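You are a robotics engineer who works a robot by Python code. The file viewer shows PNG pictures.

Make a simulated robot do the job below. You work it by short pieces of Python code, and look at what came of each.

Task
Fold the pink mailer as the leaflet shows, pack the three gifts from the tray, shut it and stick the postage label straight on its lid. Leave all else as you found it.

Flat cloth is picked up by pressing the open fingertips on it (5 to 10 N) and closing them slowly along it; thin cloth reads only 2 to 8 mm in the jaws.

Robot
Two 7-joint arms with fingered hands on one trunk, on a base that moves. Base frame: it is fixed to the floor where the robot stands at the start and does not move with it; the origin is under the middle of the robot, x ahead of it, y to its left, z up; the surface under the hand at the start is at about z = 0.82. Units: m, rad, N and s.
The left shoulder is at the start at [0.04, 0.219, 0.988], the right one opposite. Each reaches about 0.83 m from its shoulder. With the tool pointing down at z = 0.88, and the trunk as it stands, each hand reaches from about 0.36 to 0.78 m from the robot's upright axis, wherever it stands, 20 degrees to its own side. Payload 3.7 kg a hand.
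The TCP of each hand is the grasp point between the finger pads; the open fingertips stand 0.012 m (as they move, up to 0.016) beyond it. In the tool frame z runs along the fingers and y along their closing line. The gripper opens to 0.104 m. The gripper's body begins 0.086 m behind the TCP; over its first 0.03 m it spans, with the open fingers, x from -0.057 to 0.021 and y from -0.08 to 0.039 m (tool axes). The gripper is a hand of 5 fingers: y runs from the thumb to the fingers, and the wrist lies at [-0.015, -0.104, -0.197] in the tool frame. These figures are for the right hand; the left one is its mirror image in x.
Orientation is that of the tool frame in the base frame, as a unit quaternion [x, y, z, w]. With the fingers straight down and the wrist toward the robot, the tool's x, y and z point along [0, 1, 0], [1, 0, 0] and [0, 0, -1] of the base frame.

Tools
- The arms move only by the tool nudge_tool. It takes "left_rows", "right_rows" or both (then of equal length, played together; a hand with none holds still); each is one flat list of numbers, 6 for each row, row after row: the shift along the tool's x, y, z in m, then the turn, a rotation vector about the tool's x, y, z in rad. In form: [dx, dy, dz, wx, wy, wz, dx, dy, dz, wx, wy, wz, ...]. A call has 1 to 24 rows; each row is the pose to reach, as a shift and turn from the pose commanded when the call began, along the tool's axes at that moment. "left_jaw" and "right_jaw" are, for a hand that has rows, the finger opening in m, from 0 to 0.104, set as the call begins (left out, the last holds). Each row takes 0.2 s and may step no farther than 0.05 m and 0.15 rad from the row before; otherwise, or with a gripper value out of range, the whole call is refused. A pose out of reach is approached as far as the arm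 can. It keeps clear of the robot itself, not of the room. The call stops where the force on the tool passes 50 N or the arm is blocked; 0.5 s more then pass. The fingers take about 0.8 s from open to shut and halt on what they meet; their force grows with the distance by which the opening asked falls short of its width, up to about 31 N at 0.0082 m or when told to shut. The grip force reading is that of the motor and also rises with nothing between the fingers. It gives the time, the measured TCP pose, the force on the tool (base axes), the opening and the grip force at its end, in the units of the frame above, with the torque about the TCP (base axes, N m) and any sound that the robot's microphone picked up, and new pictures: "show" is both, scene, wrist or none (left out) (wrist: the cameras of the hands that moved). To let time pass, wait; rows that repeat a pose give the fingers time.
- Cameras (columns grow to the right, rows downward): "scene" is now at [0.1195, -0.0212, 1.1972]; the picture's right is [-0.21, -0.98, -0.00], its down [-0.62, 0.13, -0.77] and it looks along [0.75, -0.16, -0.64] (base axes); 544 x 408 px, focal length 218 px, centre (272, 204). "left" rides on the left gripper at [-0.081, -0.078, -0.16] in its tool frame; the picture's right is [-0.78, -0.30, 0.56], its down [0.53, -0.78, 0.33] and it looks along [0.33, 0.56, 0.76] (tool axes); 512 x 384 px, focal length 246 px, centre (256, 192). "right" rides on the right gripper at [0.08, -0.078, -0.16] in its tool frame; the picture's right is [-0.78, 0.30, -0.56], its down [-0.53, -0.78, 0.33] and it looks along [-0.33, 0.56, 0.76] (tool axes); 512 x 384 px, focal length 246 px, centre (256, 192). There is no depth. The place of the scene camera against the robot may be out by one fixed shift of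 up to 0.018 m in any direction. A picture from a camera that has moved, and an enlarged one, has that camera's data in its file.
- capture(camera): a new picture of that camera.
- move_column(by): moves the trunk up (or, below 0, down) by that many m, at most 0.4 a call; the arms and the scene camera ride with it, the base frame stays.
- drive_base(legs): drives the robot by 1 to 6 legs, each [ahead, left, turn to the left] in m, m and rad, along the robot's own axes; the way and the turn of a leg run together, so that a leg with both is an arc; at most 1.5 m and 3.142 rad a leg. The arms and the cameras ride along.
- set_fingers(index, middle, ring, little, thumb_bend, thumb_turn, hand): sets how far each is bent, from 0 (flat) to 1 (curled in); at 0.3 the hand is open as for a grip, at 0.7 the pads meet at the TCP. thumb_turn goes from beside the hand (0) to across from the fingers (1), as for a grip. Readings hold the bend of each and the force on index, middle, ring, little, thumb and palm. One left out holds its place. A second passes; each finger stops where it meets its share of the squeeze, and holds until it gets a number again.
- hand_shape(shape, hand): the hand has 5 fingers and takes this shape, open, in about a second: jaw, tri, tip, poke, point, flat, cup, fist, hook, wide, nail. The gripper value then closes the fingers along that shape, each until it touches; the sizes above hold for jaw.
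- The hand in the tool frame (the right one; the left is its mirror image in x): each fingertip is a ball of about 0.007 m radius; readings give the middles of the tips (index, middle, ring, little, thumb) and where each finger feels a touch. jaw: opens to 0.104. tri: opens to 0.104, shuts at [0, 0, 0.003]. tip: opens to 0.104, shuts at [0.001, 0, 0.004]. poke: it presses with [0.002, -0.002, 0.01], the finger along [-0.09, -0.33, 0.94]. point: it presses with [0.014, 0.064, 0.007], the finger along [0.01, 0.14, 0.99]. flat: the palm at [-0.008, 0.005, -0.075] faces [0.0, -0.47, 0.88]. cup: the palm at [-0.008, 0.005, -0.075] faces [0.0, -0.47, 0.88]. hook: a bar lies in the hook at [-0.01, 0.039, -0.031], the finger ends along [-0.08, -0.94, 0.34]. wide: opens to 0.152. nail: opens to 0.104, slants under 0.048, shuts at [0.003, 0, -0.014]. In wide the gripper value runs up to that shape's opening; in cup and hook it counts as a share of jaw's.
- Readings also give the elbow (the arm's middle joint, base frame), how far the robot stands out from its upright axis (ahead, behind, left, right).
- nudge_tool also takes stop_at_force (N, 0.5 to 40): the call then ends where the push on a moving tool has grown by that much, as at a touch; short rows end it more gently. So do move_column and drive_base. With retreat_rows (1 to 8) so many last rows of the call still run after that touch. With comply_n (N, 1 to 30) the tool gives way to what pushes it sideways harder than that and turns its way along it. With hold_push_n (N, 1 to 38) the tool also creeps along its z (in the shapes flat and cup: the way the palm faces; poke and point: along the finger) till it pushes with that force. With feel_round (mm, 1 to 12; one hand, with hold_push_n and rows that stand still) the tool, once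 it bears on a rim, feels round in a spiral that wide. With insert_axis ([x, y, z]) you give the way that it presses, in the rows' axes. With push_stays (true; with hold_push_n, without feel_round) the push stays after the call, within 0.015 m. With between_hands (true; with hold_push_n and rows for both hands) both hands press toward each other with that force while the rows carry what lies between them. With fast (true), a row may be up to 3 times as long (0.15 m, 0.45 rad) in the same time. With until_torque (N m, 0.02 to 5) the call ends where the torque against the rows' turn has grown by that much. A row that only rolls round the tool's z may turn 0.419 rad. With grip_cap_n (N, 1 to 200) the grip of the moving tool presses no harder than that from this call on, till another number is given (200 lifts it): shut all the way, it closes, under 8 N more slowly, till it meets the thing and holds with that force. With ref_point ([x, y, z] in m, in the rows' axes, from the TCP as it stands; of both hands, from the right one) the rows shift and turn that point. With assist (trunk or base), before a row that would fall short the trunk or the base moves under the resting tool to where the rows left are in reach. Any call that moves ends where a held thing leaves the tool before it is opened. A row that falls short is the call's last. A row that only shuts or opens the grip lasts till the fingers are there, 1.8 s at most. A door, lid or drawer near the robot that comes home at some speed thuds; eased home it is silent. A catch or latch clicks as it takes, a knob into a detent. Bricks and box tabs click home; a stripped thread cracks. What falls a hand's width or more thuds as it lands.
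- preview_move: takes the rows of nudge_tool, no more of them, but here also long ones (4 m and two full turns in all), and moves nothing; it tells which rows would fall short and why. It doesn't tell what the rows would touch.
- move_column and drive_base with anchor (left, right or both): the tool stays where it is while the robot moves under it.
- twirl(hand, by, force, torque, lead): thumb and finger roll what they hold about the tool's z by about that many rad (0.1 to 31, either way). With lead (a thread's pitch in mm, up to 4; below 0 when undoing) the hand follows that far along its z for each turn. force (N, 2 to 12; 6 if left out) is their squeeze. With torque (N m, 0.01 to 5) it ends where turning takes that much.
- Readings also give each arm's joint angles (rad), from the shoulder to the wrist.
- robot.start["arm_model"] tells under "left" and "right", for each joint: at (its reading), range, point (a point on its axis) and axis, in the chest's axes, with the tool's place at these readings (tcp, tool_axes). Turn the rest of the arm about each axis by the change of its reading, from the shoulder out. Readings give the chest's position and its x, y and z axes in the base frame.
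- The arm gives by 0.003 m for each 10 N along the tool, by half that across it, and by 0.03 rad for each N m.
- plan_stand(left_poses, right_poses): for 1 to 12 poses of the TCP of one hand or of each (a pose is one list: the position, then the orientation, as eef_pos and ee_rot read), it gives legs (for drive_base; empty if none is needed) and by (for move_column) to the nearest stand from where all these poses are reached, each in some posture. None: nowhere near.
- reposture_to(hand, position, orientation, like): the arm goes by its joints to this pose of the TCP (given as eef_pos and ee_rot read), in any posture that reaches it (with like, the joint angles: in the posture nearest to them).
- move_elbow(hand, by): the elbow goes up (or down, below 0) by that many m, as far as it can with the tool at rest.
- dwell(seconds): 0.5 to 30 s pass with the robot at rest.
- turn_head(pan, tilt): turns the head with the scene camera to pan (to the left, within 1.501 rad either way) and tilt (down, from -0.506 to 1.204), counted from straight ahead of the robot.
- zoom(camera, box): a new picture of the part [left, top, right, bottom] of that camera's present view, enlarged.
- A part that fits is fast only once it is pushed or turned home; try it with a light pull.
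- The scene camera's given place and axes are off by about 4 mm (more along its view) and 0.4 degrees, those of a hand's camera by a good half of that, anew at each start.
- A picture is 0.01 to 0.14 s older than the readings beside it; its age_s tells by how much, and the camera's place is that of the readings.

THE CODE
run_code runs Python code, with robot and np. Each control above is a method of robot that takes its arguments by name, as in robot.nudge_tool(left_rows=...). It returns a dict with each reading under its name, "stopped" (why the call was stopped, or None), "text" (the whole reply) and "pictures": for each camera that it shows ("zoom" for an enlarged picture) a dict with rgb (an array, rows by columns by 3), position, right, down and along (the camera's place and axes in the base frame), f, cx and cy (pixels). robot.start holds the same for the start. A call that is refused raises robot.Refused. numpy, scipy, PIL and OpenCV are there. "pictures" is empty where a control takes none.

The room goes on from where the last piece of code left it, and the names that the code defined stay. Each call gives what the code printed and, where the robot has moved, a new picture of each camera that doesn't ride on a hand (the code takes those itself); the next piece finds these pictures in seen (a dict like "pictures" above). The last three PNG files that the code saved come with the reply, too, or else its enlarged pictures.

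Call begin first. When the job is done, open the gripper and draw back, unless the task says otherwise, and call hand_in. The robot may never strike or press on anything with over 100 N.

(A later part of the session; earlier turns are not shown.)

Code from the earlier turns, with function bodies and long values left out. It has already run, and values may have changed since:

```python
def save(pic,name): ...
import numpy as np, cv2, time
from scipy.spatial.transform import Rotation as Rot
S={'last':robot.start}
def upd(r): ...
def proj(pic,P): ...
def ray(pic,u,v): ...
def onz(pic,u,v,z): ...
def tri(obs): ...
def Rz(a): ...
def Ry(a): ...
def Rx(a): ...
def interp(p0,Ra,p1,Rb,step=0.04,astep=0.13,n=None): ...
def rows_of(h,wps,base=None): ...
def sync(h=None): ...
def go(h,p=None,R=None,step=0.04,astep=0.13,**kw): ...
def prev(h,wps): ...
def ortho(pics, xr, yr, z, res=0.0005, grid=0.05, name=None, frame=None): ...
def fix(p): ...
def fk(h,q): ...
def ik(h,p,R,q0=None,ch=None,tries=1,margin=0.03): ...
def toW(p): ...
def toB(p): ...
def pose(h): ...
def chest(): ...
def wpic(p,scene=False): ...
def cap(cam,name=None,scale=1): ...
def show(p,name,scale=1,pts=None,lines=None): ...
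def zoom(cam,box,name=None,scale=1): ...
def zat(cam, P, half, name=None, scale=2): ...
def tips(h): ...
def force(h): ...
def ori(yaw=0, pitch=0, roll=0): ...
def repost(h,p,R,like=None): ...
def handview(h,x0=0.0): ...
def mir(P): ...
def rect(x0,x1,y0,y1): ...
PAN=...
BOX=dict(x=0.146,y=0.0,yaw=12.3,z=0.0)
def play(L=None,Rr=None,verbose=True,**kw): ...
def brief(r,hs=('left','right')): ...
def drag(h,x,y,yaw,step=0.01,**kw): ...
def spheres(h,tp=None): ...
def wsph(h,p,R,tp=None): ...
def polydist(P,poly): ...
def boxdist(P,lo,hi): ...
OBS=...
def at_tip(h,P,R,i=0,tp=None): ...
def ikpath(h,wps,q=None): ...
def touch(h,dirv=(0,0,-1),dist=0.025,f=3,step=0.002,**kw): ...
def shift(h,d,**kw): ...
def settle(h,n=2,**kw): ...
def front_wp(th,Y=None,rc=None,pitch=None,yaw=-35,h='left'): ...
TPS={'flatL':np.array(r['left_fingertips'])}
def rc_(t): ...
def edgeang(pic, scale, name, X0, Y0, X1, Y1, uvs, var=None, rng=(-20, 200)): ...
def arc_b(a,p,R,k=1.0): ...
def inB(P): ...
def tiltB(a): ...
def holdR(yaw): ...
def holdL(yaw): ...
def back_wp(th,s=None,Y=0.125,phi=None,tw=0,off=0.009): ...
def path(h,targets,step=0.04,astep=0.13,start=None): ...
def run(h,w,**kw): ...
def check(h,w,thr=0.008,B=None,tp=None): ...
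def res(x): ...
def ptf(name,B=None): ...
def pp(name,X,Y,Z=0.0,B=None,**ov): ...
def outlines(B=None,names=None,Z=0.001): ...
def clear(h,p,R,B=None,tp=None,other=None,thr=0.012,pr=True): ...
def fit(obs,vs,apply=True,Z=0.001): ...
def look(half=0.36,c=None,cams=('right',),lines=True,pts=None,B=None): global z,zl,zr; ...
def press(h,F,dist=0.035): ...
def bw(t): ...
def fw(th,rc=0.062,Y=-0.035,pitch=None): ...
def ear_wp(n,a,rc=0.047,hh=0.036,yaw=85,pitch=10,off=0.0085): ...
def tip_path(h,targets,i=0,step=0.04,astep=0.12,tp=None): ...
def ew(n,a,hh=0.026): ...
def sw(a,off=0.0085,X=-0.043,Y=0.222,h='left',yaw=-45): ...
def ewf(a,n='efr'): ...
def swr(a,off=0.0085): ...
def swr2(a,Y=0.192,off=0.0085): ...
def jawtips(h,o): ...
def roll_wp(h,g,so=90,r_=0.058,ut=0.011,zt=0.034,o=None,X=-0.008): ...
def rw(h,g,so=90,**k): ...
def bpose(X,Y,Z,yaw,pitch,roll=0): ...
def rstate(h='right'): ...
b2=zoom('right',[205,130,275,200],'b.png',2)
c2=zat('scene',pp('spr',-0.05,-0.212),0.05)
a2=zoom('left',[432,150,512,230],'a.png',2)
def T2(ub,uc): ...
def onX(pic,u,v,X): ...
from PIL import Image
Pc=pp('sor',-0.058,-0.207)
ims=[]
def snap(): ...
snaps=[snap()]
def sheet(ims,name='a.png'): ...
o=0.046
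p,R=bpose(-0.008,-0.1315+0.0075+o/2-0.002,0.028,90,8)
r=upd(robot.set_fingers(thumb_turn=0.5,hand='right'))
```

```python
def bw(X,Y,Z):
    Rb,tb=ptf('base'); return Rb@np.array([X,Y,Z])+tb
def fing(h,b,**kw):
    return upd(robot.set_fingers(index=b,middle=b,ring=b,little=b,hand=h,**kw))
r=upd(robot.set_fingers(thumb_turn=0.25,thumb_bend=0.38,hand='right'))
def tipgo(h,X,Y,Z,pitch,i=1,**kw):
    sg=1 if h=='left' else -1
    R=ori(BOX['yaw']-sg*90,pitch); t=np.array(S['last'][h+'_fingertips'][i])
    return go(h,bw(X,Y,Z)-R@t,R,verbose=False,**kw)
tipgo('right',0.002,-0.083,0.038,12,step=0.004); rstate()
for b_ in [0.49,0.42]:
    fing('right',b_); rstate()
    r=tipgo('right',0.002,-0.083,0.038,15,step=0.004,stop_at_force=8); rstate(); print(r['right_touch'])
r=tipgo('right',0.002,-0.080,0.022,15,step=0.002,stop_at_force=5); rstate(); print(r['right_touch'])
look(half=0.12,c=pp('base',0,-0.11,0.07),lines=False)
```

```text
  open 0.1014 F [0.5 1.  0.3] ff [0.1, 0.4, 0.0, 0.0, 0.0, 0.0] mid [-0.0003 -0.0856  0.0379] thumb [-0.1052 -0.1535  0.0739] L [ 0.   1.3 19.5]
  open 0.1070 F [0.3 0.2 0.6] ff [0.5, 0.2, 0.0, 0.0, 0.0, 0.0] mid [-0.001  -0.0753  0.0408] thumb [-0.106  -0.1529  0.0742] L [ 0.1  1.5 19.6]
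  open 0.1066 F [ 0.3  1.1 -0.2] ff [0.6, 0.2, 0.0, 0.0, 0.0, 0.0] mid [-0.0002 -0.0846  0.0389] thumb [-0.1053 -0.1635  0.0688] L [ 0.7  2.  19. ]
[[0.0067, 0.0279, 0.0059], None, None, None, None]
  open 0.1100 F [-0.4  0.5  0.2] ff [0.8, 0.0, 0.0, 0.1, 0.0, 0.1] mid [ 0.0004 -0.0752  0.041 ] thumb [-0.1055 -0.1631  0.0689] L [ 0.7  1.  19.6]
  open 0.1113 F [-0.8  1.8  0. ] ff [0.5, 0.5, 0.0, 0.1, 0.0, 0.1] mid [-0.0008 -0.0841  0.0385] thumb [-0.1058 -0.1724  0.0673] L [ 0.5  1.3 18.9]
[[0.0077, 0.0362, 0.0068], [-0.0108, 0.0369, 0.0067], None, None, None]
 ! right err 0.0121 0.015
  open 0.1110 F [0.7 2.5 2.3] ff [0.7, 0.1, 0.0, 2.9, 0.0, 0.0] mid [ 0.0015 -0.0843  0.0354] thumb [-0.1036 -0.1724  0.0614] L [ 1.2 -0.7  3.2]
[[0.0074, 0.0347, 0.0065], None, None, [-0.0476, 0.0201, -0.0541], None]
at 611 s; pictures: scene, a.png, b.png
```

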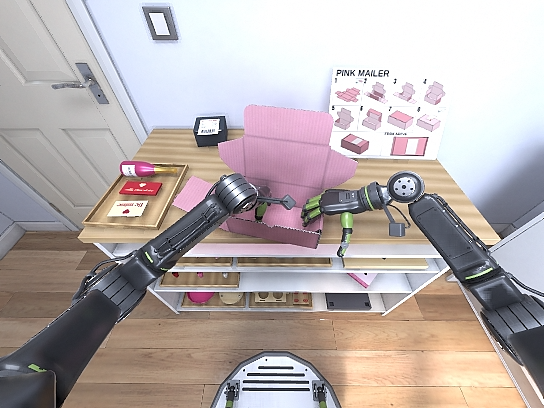

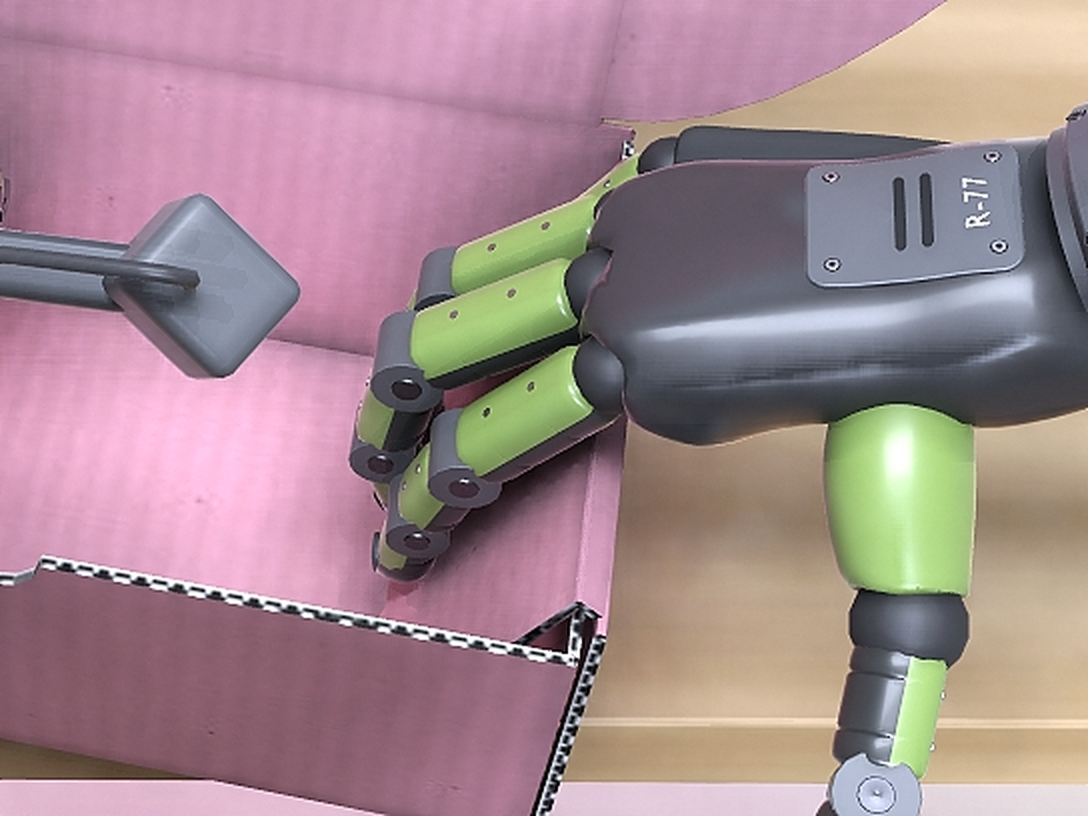

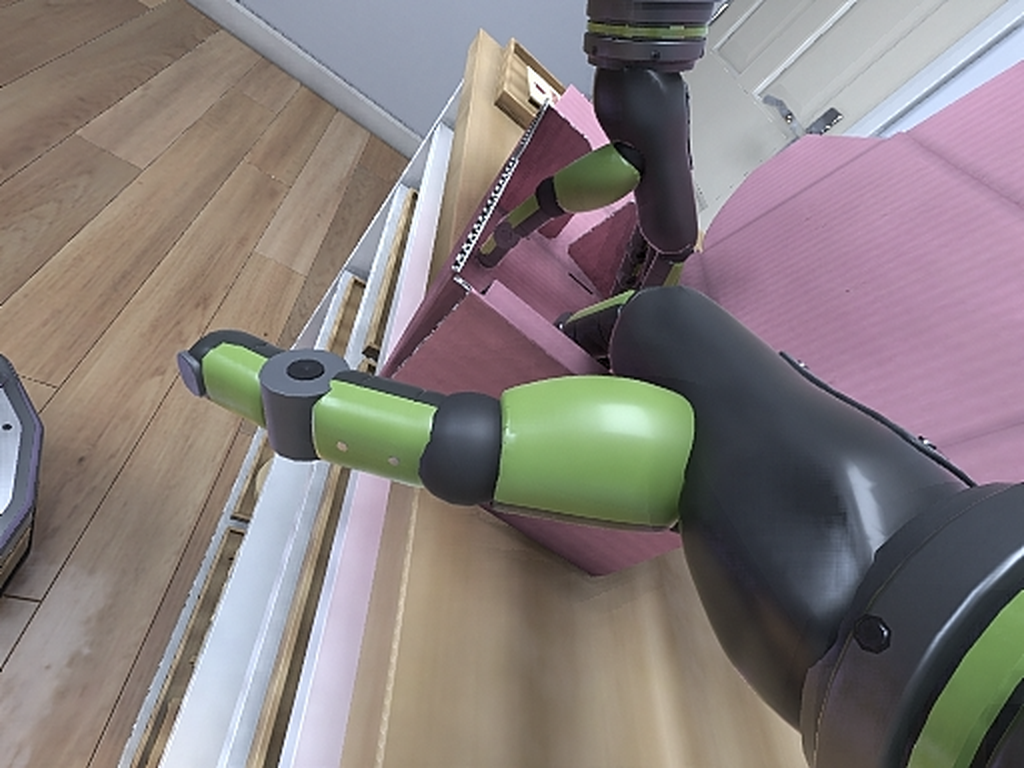

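```python
def repress(h,d=0.009):
    sync(h); r=shift(h,[0,0,-d],step=0.003,verbose=False); r=settle(h,1,verbose=False); print('holder',force(h).round(1))
repress('left')
sync('right')
r=upd(robot.set_fingers(little=0.1,hand='right'))
tipgo('right',0.002,-0.076,0.040,20,step=0.004); rstate()
r=upd(robot.set_fingers(index=0.52,middle=0.52,ring=0.5,hand='right')); rstate()
tipgo('right',0.002,-0.073,0.037,28,step=0.004); rstate()
r=upd(robot.set_fingers(index=0.61,middle=0.61,ring=0.59,hand='right')); rstate()
for Z in [0.032,0.029,0.026,0.023,0.020]:
    r=tipgo('right',0.002,-0.1082+0.445*(0.087-Z)+0.002,Z,28,step=0.002); r=settle('right',1,verbose=False); rstate()
    print(r['right_touch'],inB(pose('right')[0]))
    if force('right')[2]>5: break
look(half=0.12,c=pp('base',0,-0.11,0.07),lines=False)
```

```text
holder [-0.1  0.3 18.3]
  open 0.1112 F [-0.  -0.2 -0.4] ff [0.3, 0.1, 0.0, 0.0, 0.1, 0.0] mid [ 0.0028 -0.0766  0.0425] thumb [-0.104  -0.1648  0.0622] L [-0.1 -0.2 17.1]
  open 0.1077 F [1.1 0.2 0.4] ff [0.1, 0.5, 0.1, 0.0, 0.0, 0.0] mid [ 0.0043 -0.088   0.0377] thumb [-0.1023 -0.165   0.0625] L [-1.   0.1 17.7]
  open 0.1051 F [-0.1 -0.1 -0.3] ff [0.3, 0.1, 0.0, 0.0, 0.0, 0.1] mid [ 0.0041 -0.0736  0.0383] thumb [-0.1028 -0.153   0.0521] L [ 0.2 -0.  17.7]
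  open 0.0995 F [-1.1  0.7  0.1] ff [0.0, 0.4, 0.0, 0.1, 0.0, 0.1] mid [ 0.0037 -0.0837  0.0331] thumb [-0.1028 -0.153   0.0511] L [ 0.2  0.1 17.9]
  open 0.0996 F [ 0.6 -0.4  0.4] ff [0.4, 0.0, 0.0, 0.0, 0.0, 0.0] mid [ 0.0037 -0.0824  0.0329] thumb [-0.1026 -0.1521  0.0512] L [-0.1 -1.  18. ]
[[0.0059, 0.0133, 0.005], None, None, None, None] [[-0.0081 -0.1014  0.0272]]
  open 0.0990 F [1.  1.1 0.8] ff [0.1, 0.6, 0.1, 0.0, 0.0, 0.0] mid [ 0.002  -0.081   0.0299] thumb [-0.1038 -0.1504  0.0486] L [-0.2 -0.5 18.2]
[None, [-0.0113, 0.0127, 0.0042], None, None, None] [[-0.0092 -0.0997  0.0246]]
  open 0.0992 F [-0.1  0.1  0. ] ff [0.3, 0.1, 0.0, 0.1, 0.1, 0.0] mid [ 0.0011 -0.0786  0.0261] thumb [-0.1047 -0.1479  0.0448] L [ 0.1  0.3 18.3]
Traceback (most recent call last):
  File "code106", line 12, in <module>
    print(r['right_touch'],inB(pose('right')[0]))
          ~^^^^^^^^^^^^^^^
KeyError: 'right_touch'
at 624 s; pictures: scene
```

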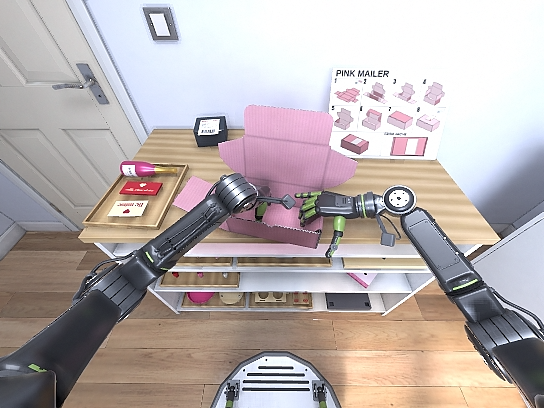

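```python
for Z in [0.023,0.020,0.017]:
    r=tipgo('right',0.002,-0.1082+0.445*(0.087-Z)+0.000,Z,28,step=0.002); r=settle('right',1,verbose=False); rstate()
    print(r.get('right_touch'),inB(pose('right')[0]))
    if force('right')[2]>5: break
look(half=0.12,c=pp('base',0,-0.11,0.07),lines=False)
```

```text
open 0.1003 F [ 0.2 -0.1 -0.4] ff [0.2, 0.2, 0.0, 0.0, 0.1, 0.1] mid [ 0.0035 -0.0793  0.0244] thumb [-0.1022 -0.1486  0.0431] L [-0.5 -0.9 18.3]
None [[-0.0077 -0.098   0.0191]]
  open 0.1008 F [-0.7 -0.5  1.8] ff [0.1, 0.2, 0.0, 0.0, 0.0, 2.1] mid [ 0.0024 -0.078   0.0222] thumb [-0.1034 -0.1474  0.0409] L [ 0.2 -0.  17.3]
None [[-0.0088 -0.0967  0.0169]]
  open 0.0994 F [ 0.2 -0.2  6.8] ff [0.3, 0.0, 0.1, 0.0, 0.0, 6.3] mid [ 0.0036 -0.0764  0.0215] thumb [-0.1021 -0.1459  0.0398] L [ 0.5  0.1 16.9]
None [[-0.0076 -0.0951  0.0161]]
at 628 s; pictures: scene, a.png, b.png
```

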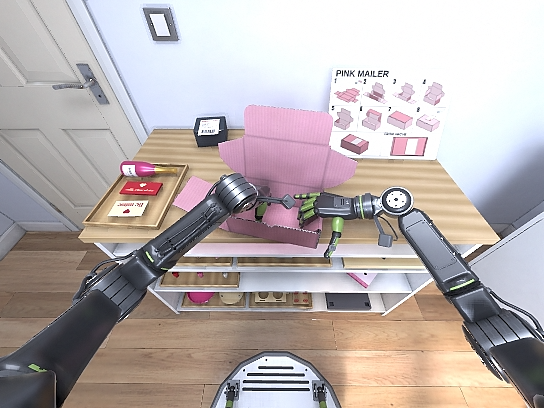

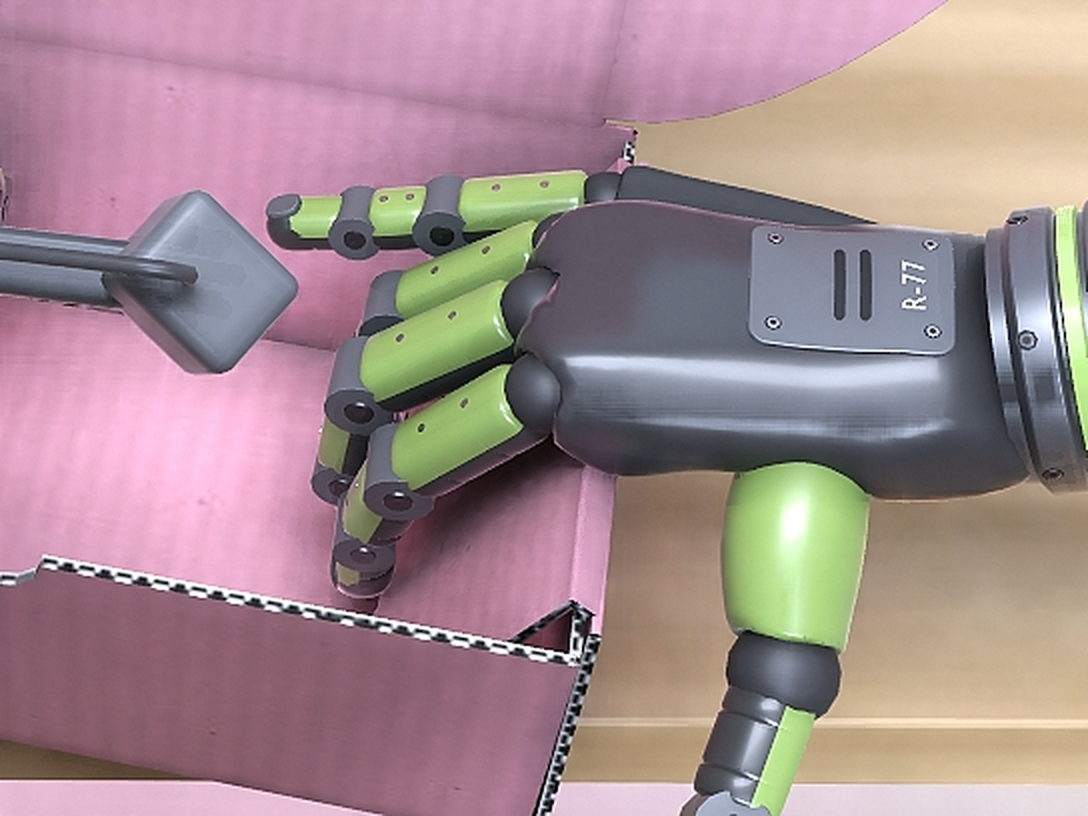

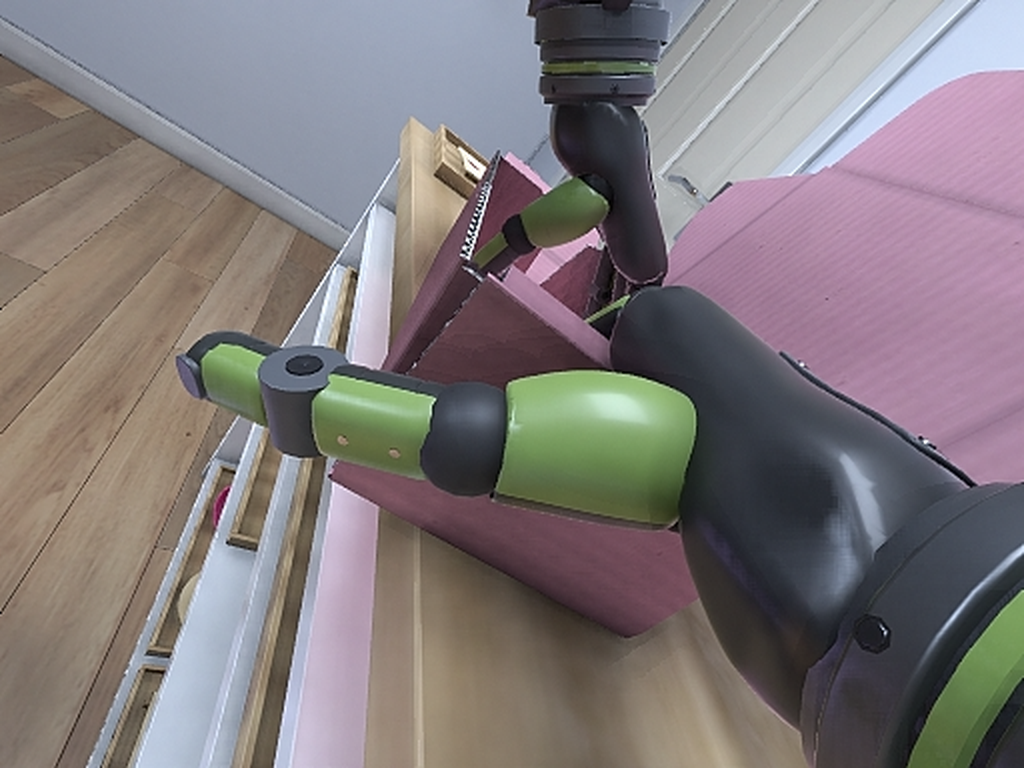

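```python
ims=[]; snap()
for k in range(5):
    r=shift('right',[0,0,-0.003],step=0.0015,verbose=False); r=settle('right',1,verbose=False); rstate()
    print(inB(pose('right')[0]))
    if k%2==0: snap()
    if force('right')[2]>30: break
sheet(ims)
```

```text
open 0.0994 F [ 0.4 -0.2 10.1] ff [0.2, 0.0, 0.0, 0.0, 0.1, 10.1] mid [ 0.0036 -0.0763  0.0209] thumb [-0.1021 -0.1457  0.0394] L [ 1.4 -0.3 17.7]
[[-0.0076 -0.095   0.0156]]
  open 0.0994 F [-0.3 -0.1 14. ] ff [0.3, 0.1, 0.0, 0.0, 0.0, 13.2] mid [ 0.0033 -0.0759  0.021 ] thumb [-0.1026 -0.1452  0.0393] L [ 1.2 -1.7 16.6]
[[-0.0079 -0.0946  0.0157]]
 ! right err 0.0127 0.010
  open 0.0994 F [ 0.5 -0.3 18.9] ff [0.3, 0.1, 0.1, 0.0, 0.0, 18.2] mid [ 0.0031 -0.0759  0.0205] thumb [-0.1028 -0.1452  0.0388] L [ 2.3 -0.5 16.5]
[[-0.0081 -0.0946  0.0152]]
  open 0.0994 F [-0.3  0.  22.7] ff [0.7, 0.0, 0.0, 0.0, 0.1, 22.5] mid [ 0.0036 -0.0765  0.0208] thumb [-0.1024 -0.1457  0.0386] L [ 1.7 -1.3 15.2]
[[-0.0076 -0.0952  0.0154]]
  open 0.0993 F [ 0.3  1.5 27.7] ff [0.1, 0.8, 0.0, 0.0, 0.0, 27.8] mid [ 0.0032 -0.0777  0.0204] thumb [-0.1023 -0.1449  0.0383] L [ 2.2 -1.2 15.1]
[[-0.0074 -0.0945  0.0151]]
at 634 s; pictures: scene, a.png
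```

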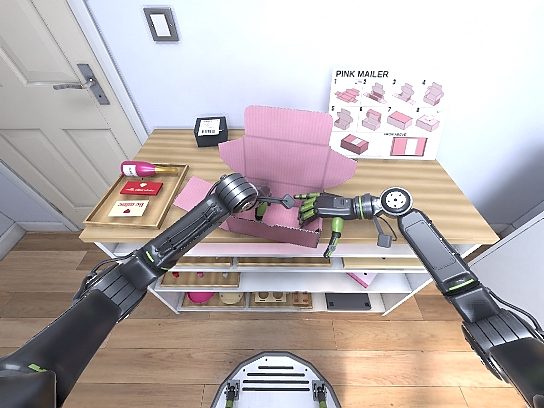

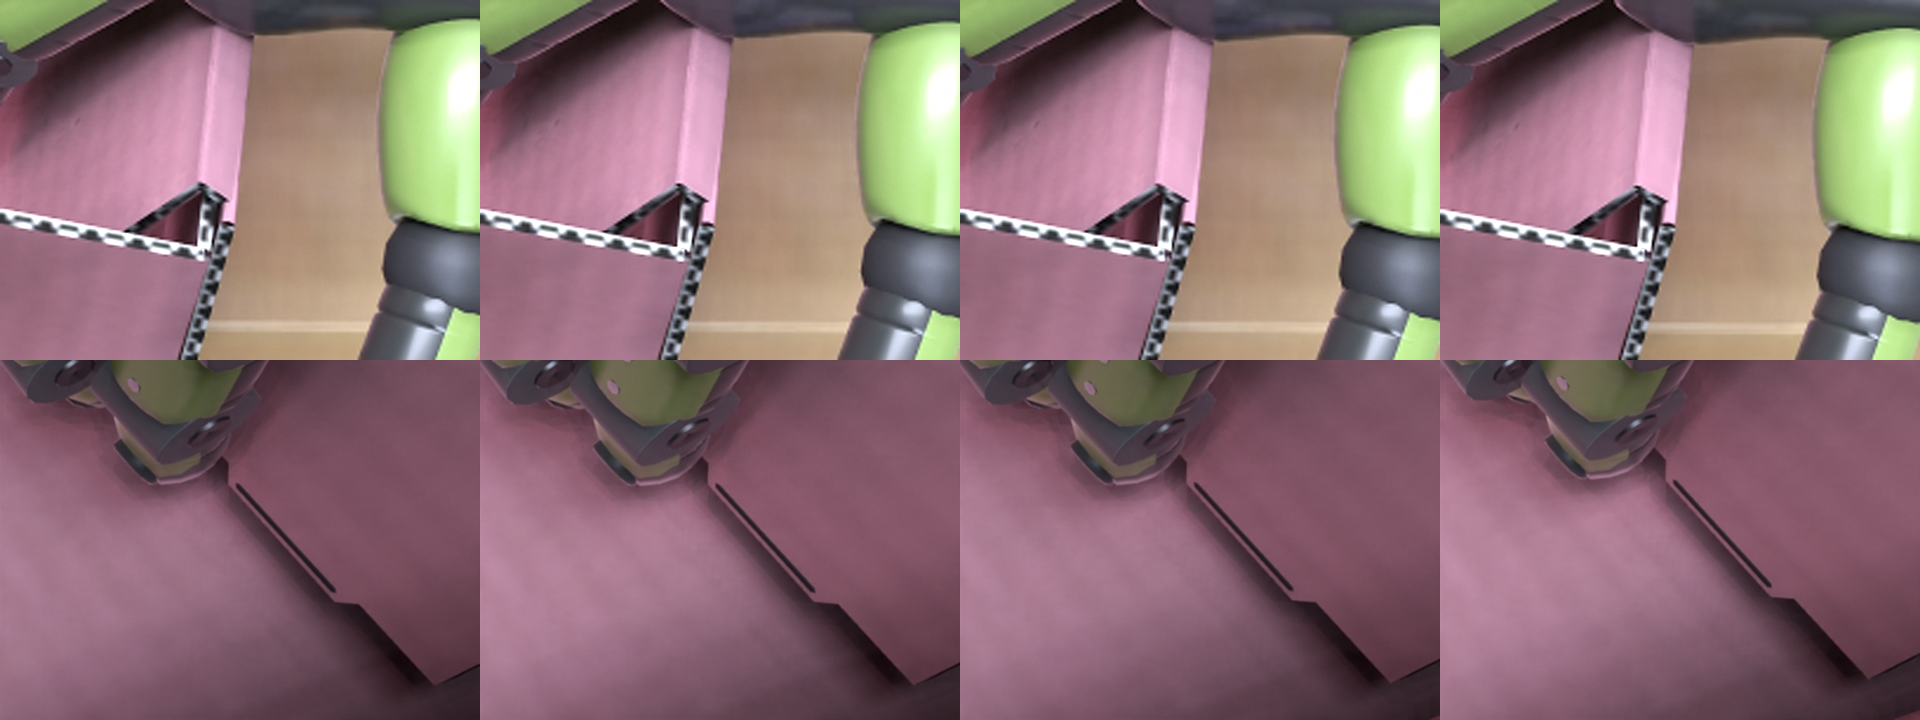

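```python
print(TPS.keys(), OBS)
sync('right')
p,R=pose('right')
r=go('right',p+np.array([0,0,0.012]),R,step=0.004,verbose=False); rstate()
r=upd(robot.set_fingers(index=0.5,middle=0.5,ring=0.5,little=0.1,hand='right')); rstate()
Yb=Rz(BOX['yaw'])@np.array([0,1,0.]); Xb=Rz(BOX['yaw'])@np.array([1,0,0.])
r=shift('right',np.array([0,0,0.085]),step=0.01,verbose=False); rstate()
look(half=0.2,c=pp('base',0,-0.05,0.07),lines=True,cams=('right','left'))
```

```text
dict_keys(['flatL', 'j40R', 'j40L', 'ptL', 'ptR']) {'table': ([0, -0.57, -0.02], [0.58, 0.62, 0.001]), 'tray': ([0.03, 0.345, 0], [0.33, 0.62, 0.03]), 'bottle': ([0.23, 0.47, 0], [0.32, 0.6, 0.075]), 'leaflet': ([0.37, -0.6, 0], [0.57, -0.17, 0.33]), 'disp': ([0.435, 0.255, 0], [0.56, 0.39, 0.1]), 'neck': ([0.255, 0.38, 0], [0.295, 0.47, 0.058])}
  open 0.0990 F [ 0.1 -0.9  9.7] ff [0.4, 0.0, 0.0, 0.0, 0.1, 9.0] mid [ 0.0034 -0.0767  0.0207] thumb [-0.1027 -0.1467  0.0398] L [ 0.8 -0.2 16.9]
  open 0.1066 F [ 0.2 -1.5  9.4] ff [0.1, 0.1, 0.0, 0.0, 0.0, 9.5] mid [ 0.0034 -0.065   0.0283] thumb [-0.1025 -0.1462  0.0395] L [ 0.6  0.4 17.9]
 ! right err 0.0167 0.010
  open 0.1059 F [-0.4 -0.   0. ] ff [0.1, 0.1, 0.1, 0.0, 0.1, 0.1] mid [ 0.004  -0.065   0.1077] thumb [-0.102  -0.146   0.1193] L [-0.8  0.  18.1]
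at 638 s; pictures: scene, a.png, b.png, c.png
```

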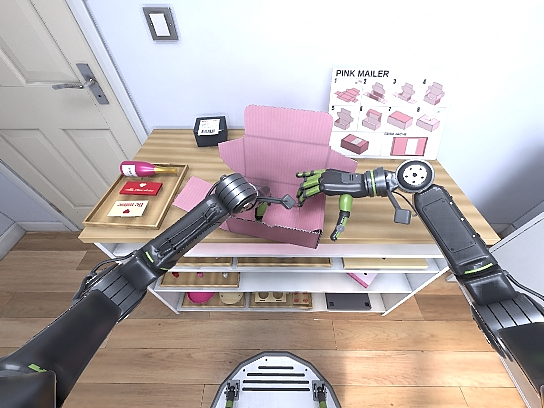

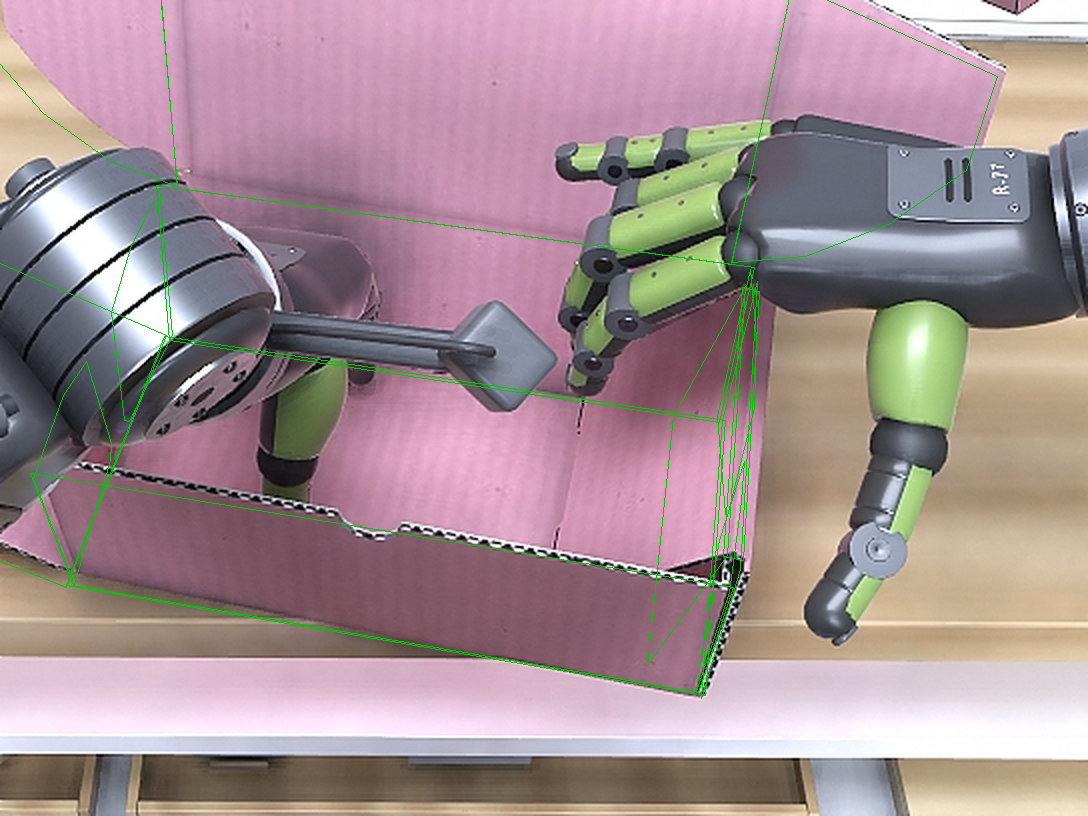

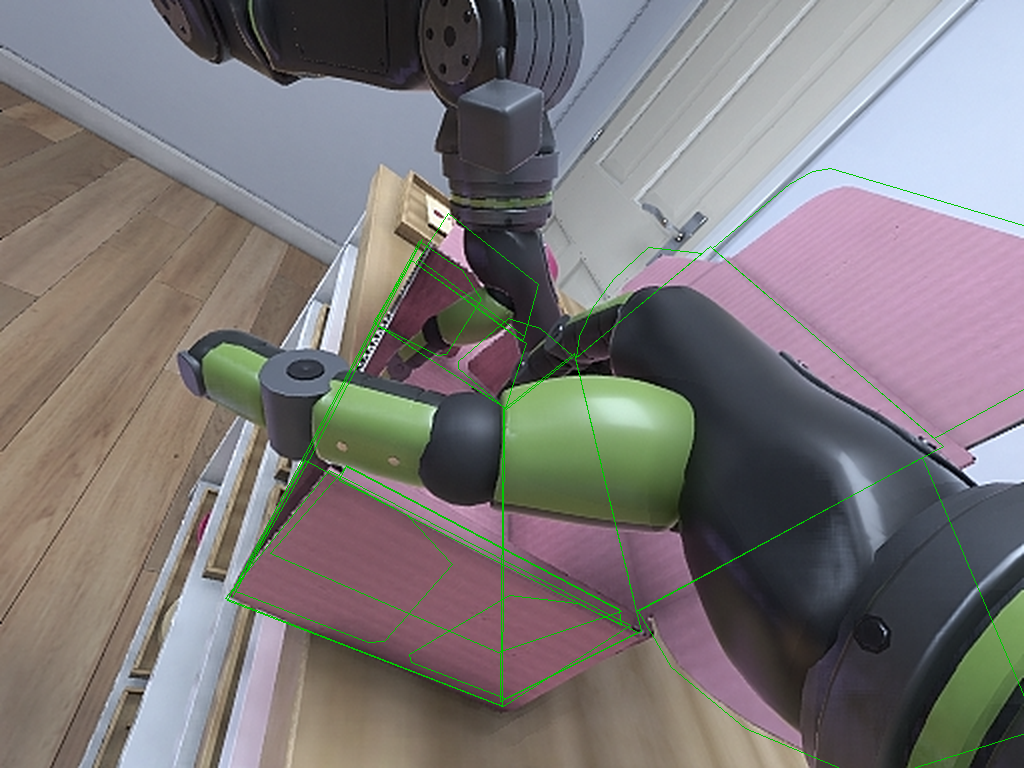

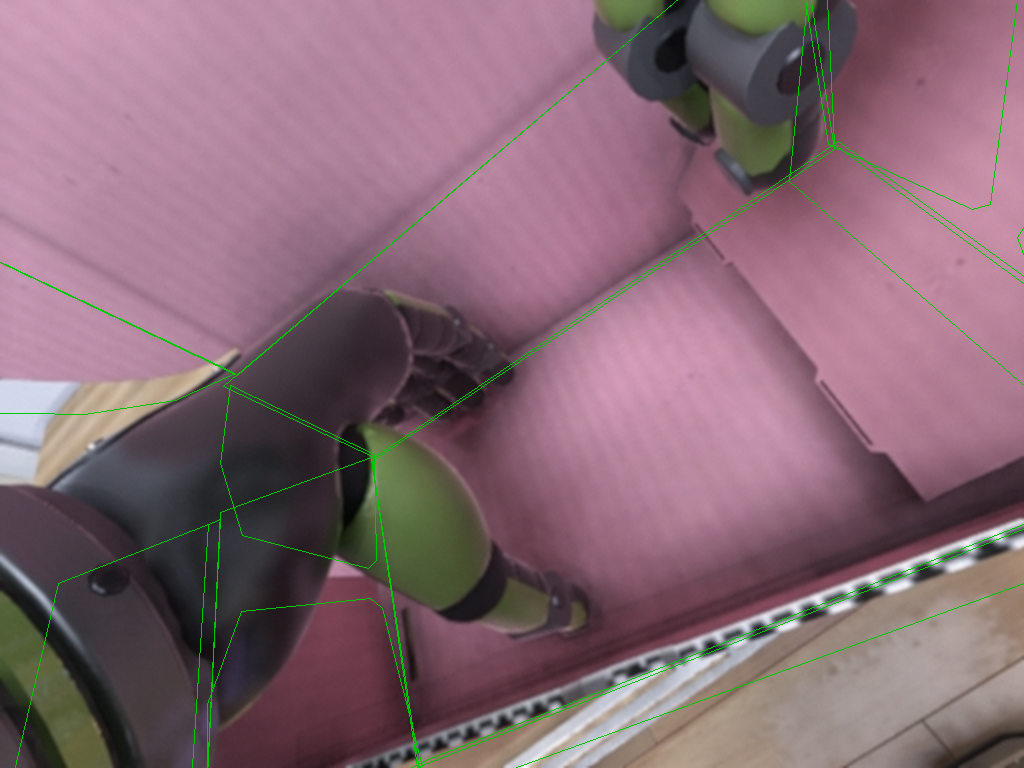

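```python
print(PAN['f'],PAN['b'],PAN['lid'],PAN['base'],PAN['tuck'],PAN['dr'])
z=zat('scene',pp('base',0.0,0,0.05),0.17); show(z,'a.png',2)
print(S['last']['right_joint angles'])
```

```text
('base', (-0.0675, 0), (0, 1), [(-0.151, -0.122), (-0.0675, -0.122), (-0.0675, 0.122), (-0.151, 0.122)]) ('base', (0.0675, 0), (0, -1), [(0.0675, -0.122), (0.151, -0.122), (0.151, 0.122), (0.0675, 0.122)]) ('b', (0.151, 0), (0, -1), [(0.151, -0.113), (0.281, -0.113), (0.281, 0.113), (0.151, 0.113)]) (None, None, None, [(-0.0675, -0.1245), (0.0675, -0.1245), (0.0675, 0.1245), (-0.0675, 0.1245)]) ('lid', (0.281, 0), (0, -1), [(0.281, -0.109), (0.342, -0.109), (0.355, -0.103), (0.36, -0.09), (0.36, 0.09), (0.355, 0.103), (0.342, 0.109), (0.281, 0.109)]) ('lid', (0, -0.113), (-1, 0), [(0.152, -0.113), (0.16, -0.14), (0.18, -0.167), (0.208, -0.188), (0.248, -0.188), (0.274, -0.113)])
[0.59, 0.592, -0.436, 1.73, 1.637, -1.206, -0.834]
at 638 s; pictures: a.png
```

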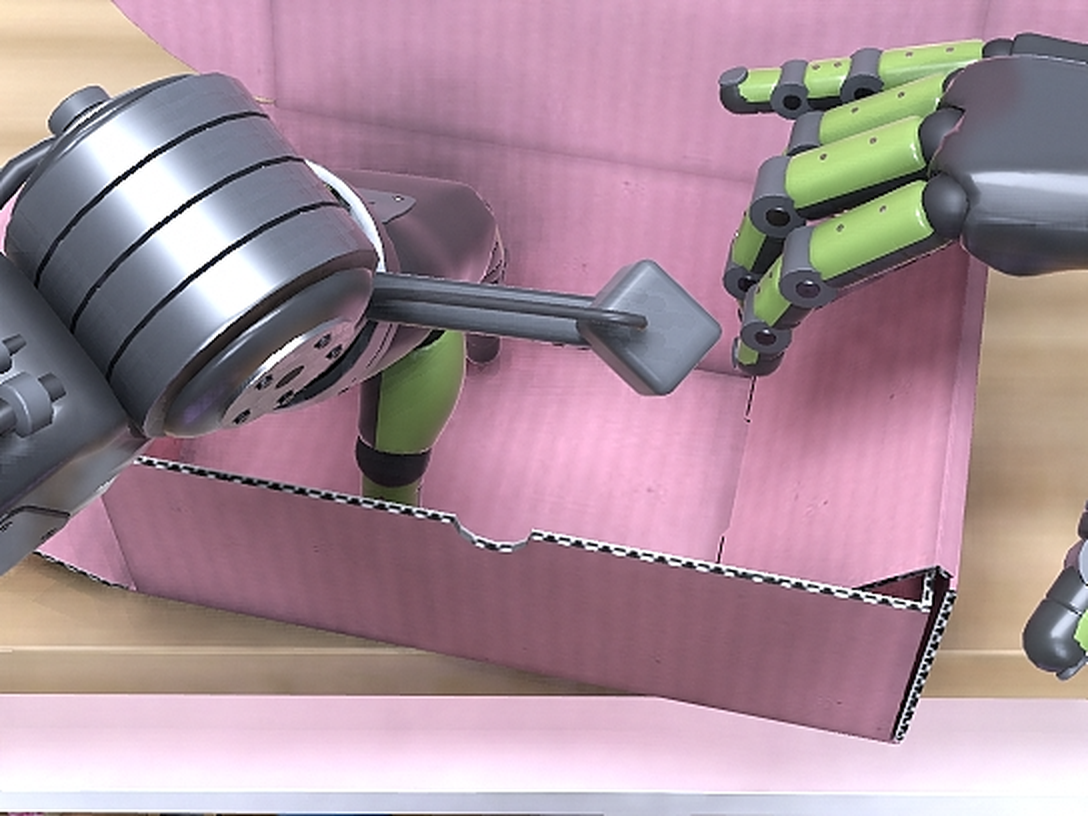

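```python
fit([(z,2,'base',-0.0685,-0.1245,897,741),(z,2,'base',-0.0685,0.1245,133,589),(z,2,'f',-0.151,-0.122,928,607),(z,2,'f',-0.151,0,494,526)],['x','y','yaw','f'],Z=0)
BOX.update(sor=88,spr=35,sir=100)
Yb=Rz(BOX['yaw'])@np.array([0,1,0.]); Xb=Rz(BOX['yaw'])@np.array([1,0,0.])
sync('right')
r=shift('right',-0.06*Yb-0.03*Xb+np.array([0,0,0.02]),verbose=False)
r=upd(robot.hand_shape(shape='poke',hand='right')); print(r['right_fingertips'])
TPS['pkR']=r['right_fingertips']
R=ori(BOX['yaw']+55,40)
w=path('right',[at_tip('right',bw(-0.105,-0.13,0.12),R),at_tip('right',bw(-0.10,-0.09,0.07),R),at_tip('right',bw(-0.087,-0.09,0.07),R)])
check('right',w)
clear('right',*at_tip('right',bw(-0.074,-0.09,0.07),R),B=dict(BOX,f=91))
```

```text
{'x': 0.0639, 'y': 0.0109, 'yaw': -12.6175, 'f': 84.0378} res mm [0.3 1.6 1.2 0.2]
[[0.0024, 0.0052, 0.0044], [-0.0095, -0.0043, -0.0415], [-0.0242, -0.0076, -0.0533], [-0.0388, -0.0088, -0.0554], [0.0108, 0.0008, -0.0368]]
8 [-0.0441 -0.0642  0.0715] f:indextip 4
every row is in reach
f:indextip 0 sor:ring2 9 spr:ring2 4 sir:ring2 4
at 640 s; pictures: scene
```

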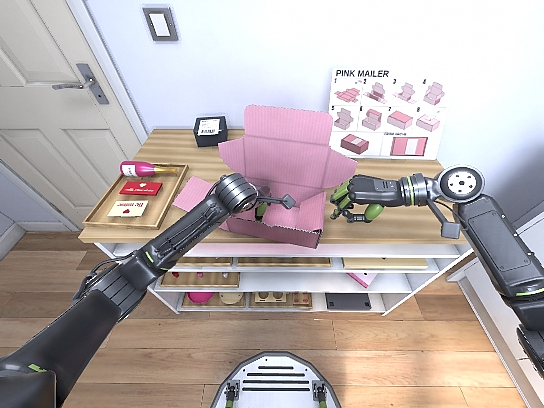

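```python
R=ori(BOX['yaw']+50,33)
w=path('right',[at_tip('right',bw(-0.105,-0.13,0.12),R),at_tip('right',bw(-0.10,-0.09,0.073),R),at_tip('right',bw(-0.087,-0.09,0.073),R)])
check('right',w)
clear('right',*at_tip('right',bw(-0.074,-0.09,0.073),R),B=dict(BOX,f=91))
r=run('right',w)
ims=[]; Pc=pp('f',-0.14,-0.11)
def snap1(P,half=0.05):
    c_=zat('scene',P,half); ims.append((Image.fromarray(c_['rgb']).resize((480,360)),)); return c_
snap1(Pc)
for X in [-0.081,-0.077,-0.073,-0.070,-0.067]:
    r=go('right',*at_tip('right',bw(X,-0.09,0.073),R,0,TPS['pkR']),step=0.002,verbose=False); r=settle('right',1,verbose=False)
    print(X,inB(tips('right'))[0],force('right').round(1),r['right_finger forces'],force('left').round(1))
    if X in(-0.077,-0.070): snap1(Pc)
    if max(r['right_finger forces'])>3.5: break
snap1(Pc); sheet(ims)
```

```text
8 [-0.0446 -0.0639  0.0754] f:indextip 4
right hand would fall short: row 6, 7 (row 6: joint 4 at its end (1 is at the shoulder); short by 0.01 m and 0.105 rad; another posture of the arm reaches the last pose; with assist the robot looks for a place from which the rows are in reach)
f:indextip 0 spr:ring2 9 sir:indextip 7
 ! right err 0.0620 0.104
 >> ['right hand out of reach, approached as far as the arm can: row 6 (row 6: joint 4 at its end (1 is at the shoulder); short by 0.01 m and 0.105 rad)']
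t=642.5 stop=
 right p=[-0.0615 -0.1035  0.12  ] F=[-0.5 -0.2  0.5] open=0.0000 ff=[0.0, 0.0, 0.0, 0.1, 0.0, 0.0] idx=[-0.0615 -0.1001  0.1182]
-0.081 [-0.0843 -0.0941  0.0719] [0.1 0.8 0.1] [0.1, 0.0, 0.0, 0.1, 0.0, 0.0] [ 0.3 -1.1 16.9]
-0.077 [-0.0822 -0.096   0.0701] [ 0.1 -0.2  0.2] [0.0, 0.0, 0.0, 0.1, 0.1, 0.1] [ 0.5  0.2 17.3]
-0.073 [-0.0752 -0.0941  0.0727] [-0.9 -0.8  1.1] [0.4, 0.0, 0.0, 0.1, 0.0, 0.0] [ 1.5 -1.4 16.2]
-0.07 [-0.0767 -0.0952  0.0706] [-2.2  1.7 -0.5] [3.0, 0.0, 0.1, 0.1, 0.1, 0.0] [ 1.  -0.9 16.7]
-0.067 [-0.071  -0.0955  0.0721] [-6.1 -0.3  1.4] [5.4, 0.1, 0.0, 0.0, 0.0, 0.0] [ 2.8 -0.7 16.6]
at 655 s; pictures: scene, a.png
```

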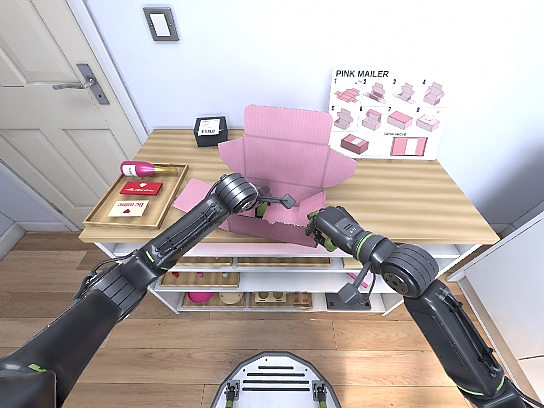

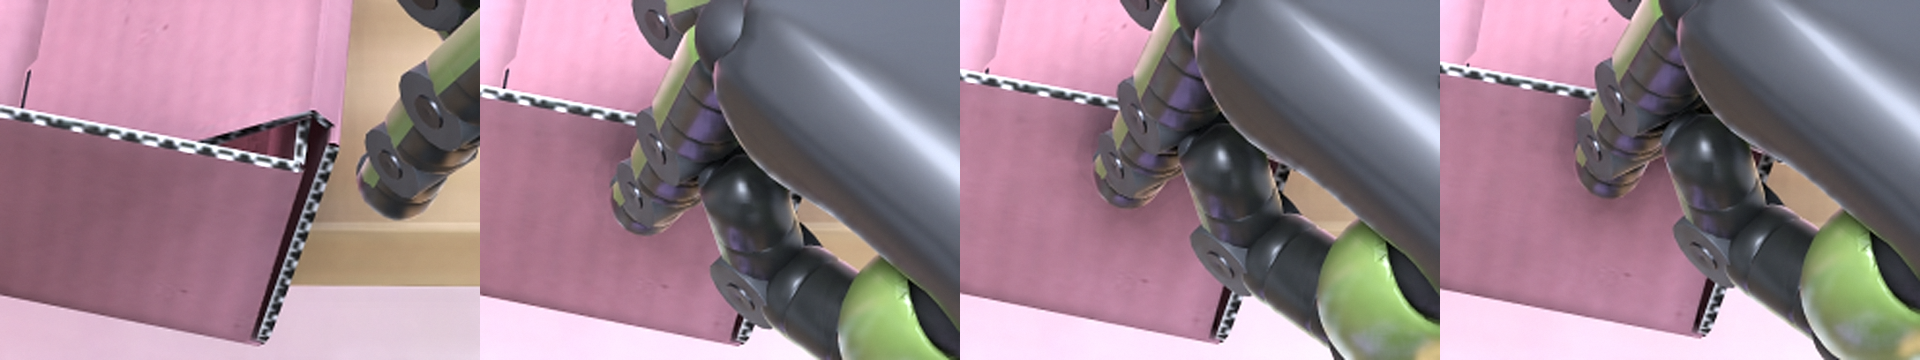

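```python
r=shift('right',-0.012*Xb,step=0.004,verbose=False)
r=go('right',*at_tip('right',bw(-0.08,-0.17,0.125),ori(BOX['yaw']+70,33),0,TPS['pkR']))
z=zat('scene',pp('base',0.0,0,0.05),0.17); show(z,'a.png',2,lines=outlines(dict(BOX,f=90),['base','f','b']))
def back_wpR(th,s=0.135,Y=-0.125,phi=85,tw=0,off=0.009,lid=0):
    f=np.radians(phi); y=np.array([np.sin(f),0,-np.cos(f)]); zz=np.array([0,1.,0]); R=np.stack([np.cross(y,zz),y,zz],1)
    R=Rz(BOX['yaw'])@R@Rot.from_rotvec([np.radians(tw),0,0]).as_matrix()
    return at_tip('right',pp('b',0.0675+s,Y,-off,b=th),R,1,TPS['j40R'])
w=path('right',[back_wpR(82.5,Y=-0.23,off=0.022,s=0.15),back_wpR(82.5,off=0.022,s=0.15),back_wpR(92,s=0.15)])
print(len(w)); check('right',w,tp=TPS['j40R'])
```

```text
t=657.6 stop=
 right p=[-0.0526 -0.1442  0.1256] F=[-0.2 -0.3  0.4] open=0.0000 ff=[0.0, 0.1, 0.1, 0.0, 0.1, 0.0] idx=[-0.054  -0.1409  0.1234]
18
17 [ 0.0797 -0.1231  0.1632] dr:ring1 -10
every row is in reach
at 658 s; pictures: scene, a.png
```

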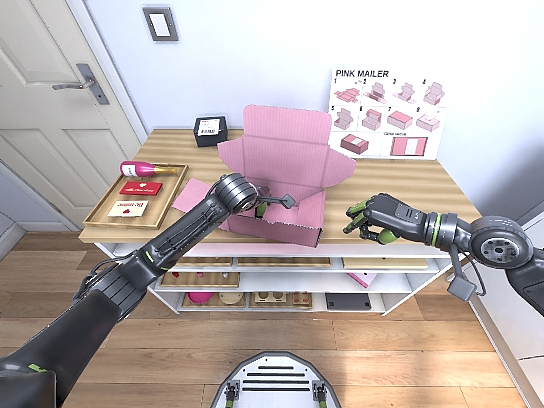

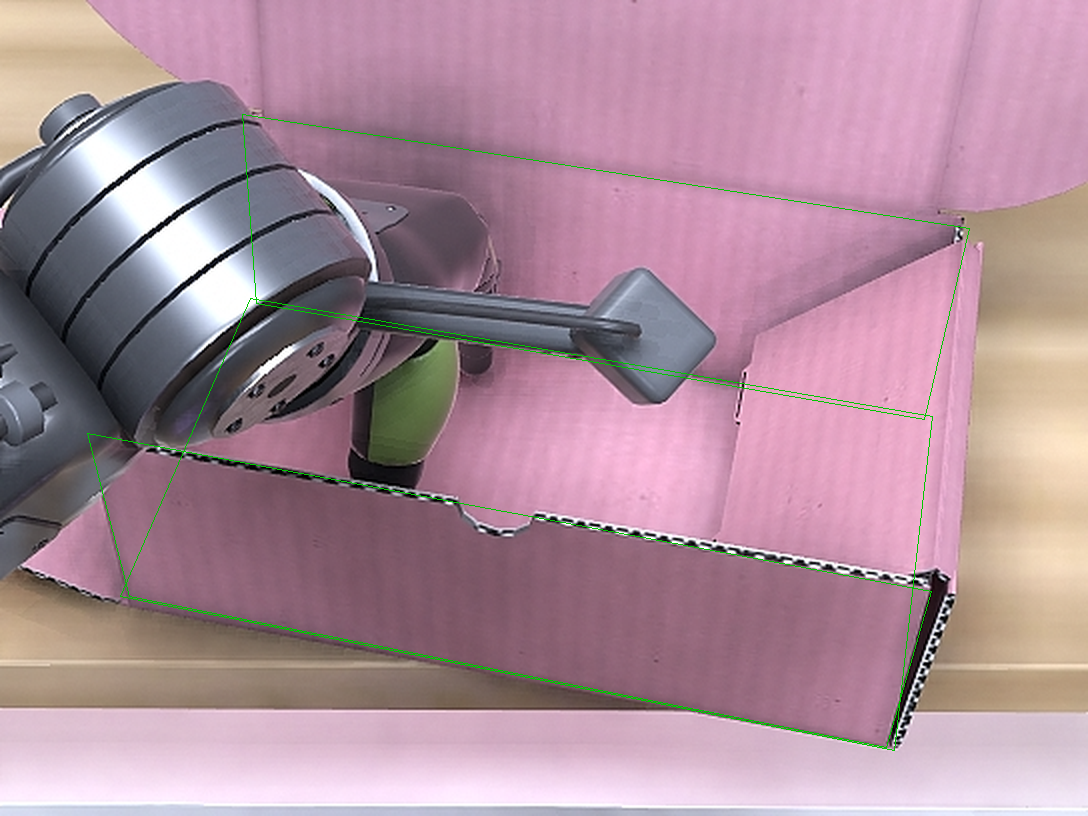

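```python
BOX['f']=91
r=upd(robot.hand_shape(shape='jaw',hand='right'))
w=path('right',[back_wpR(82.5,Y=-0.24,off=0.027,s=0.15)])
check('right',w,tp=TPS['j40R'])
r=run('right',w,right_jaw=0.04)
look(half=0.25,c=pp('base',0.05,-0.08,0.1))
```

```text
every row is in reach
t=662.0 stop=
 right p=[ 0.0969 -0.243   0.1553] F=[-0.1 -0.3  0.5] open=0.0405 ff=[0.1, 0.0, 0.0, 0.0, 0.0, 0.1] idx=[ 0.1246 -0.2448  0.1588]
at 662 s; pictures: scene, a.png, b.png
```

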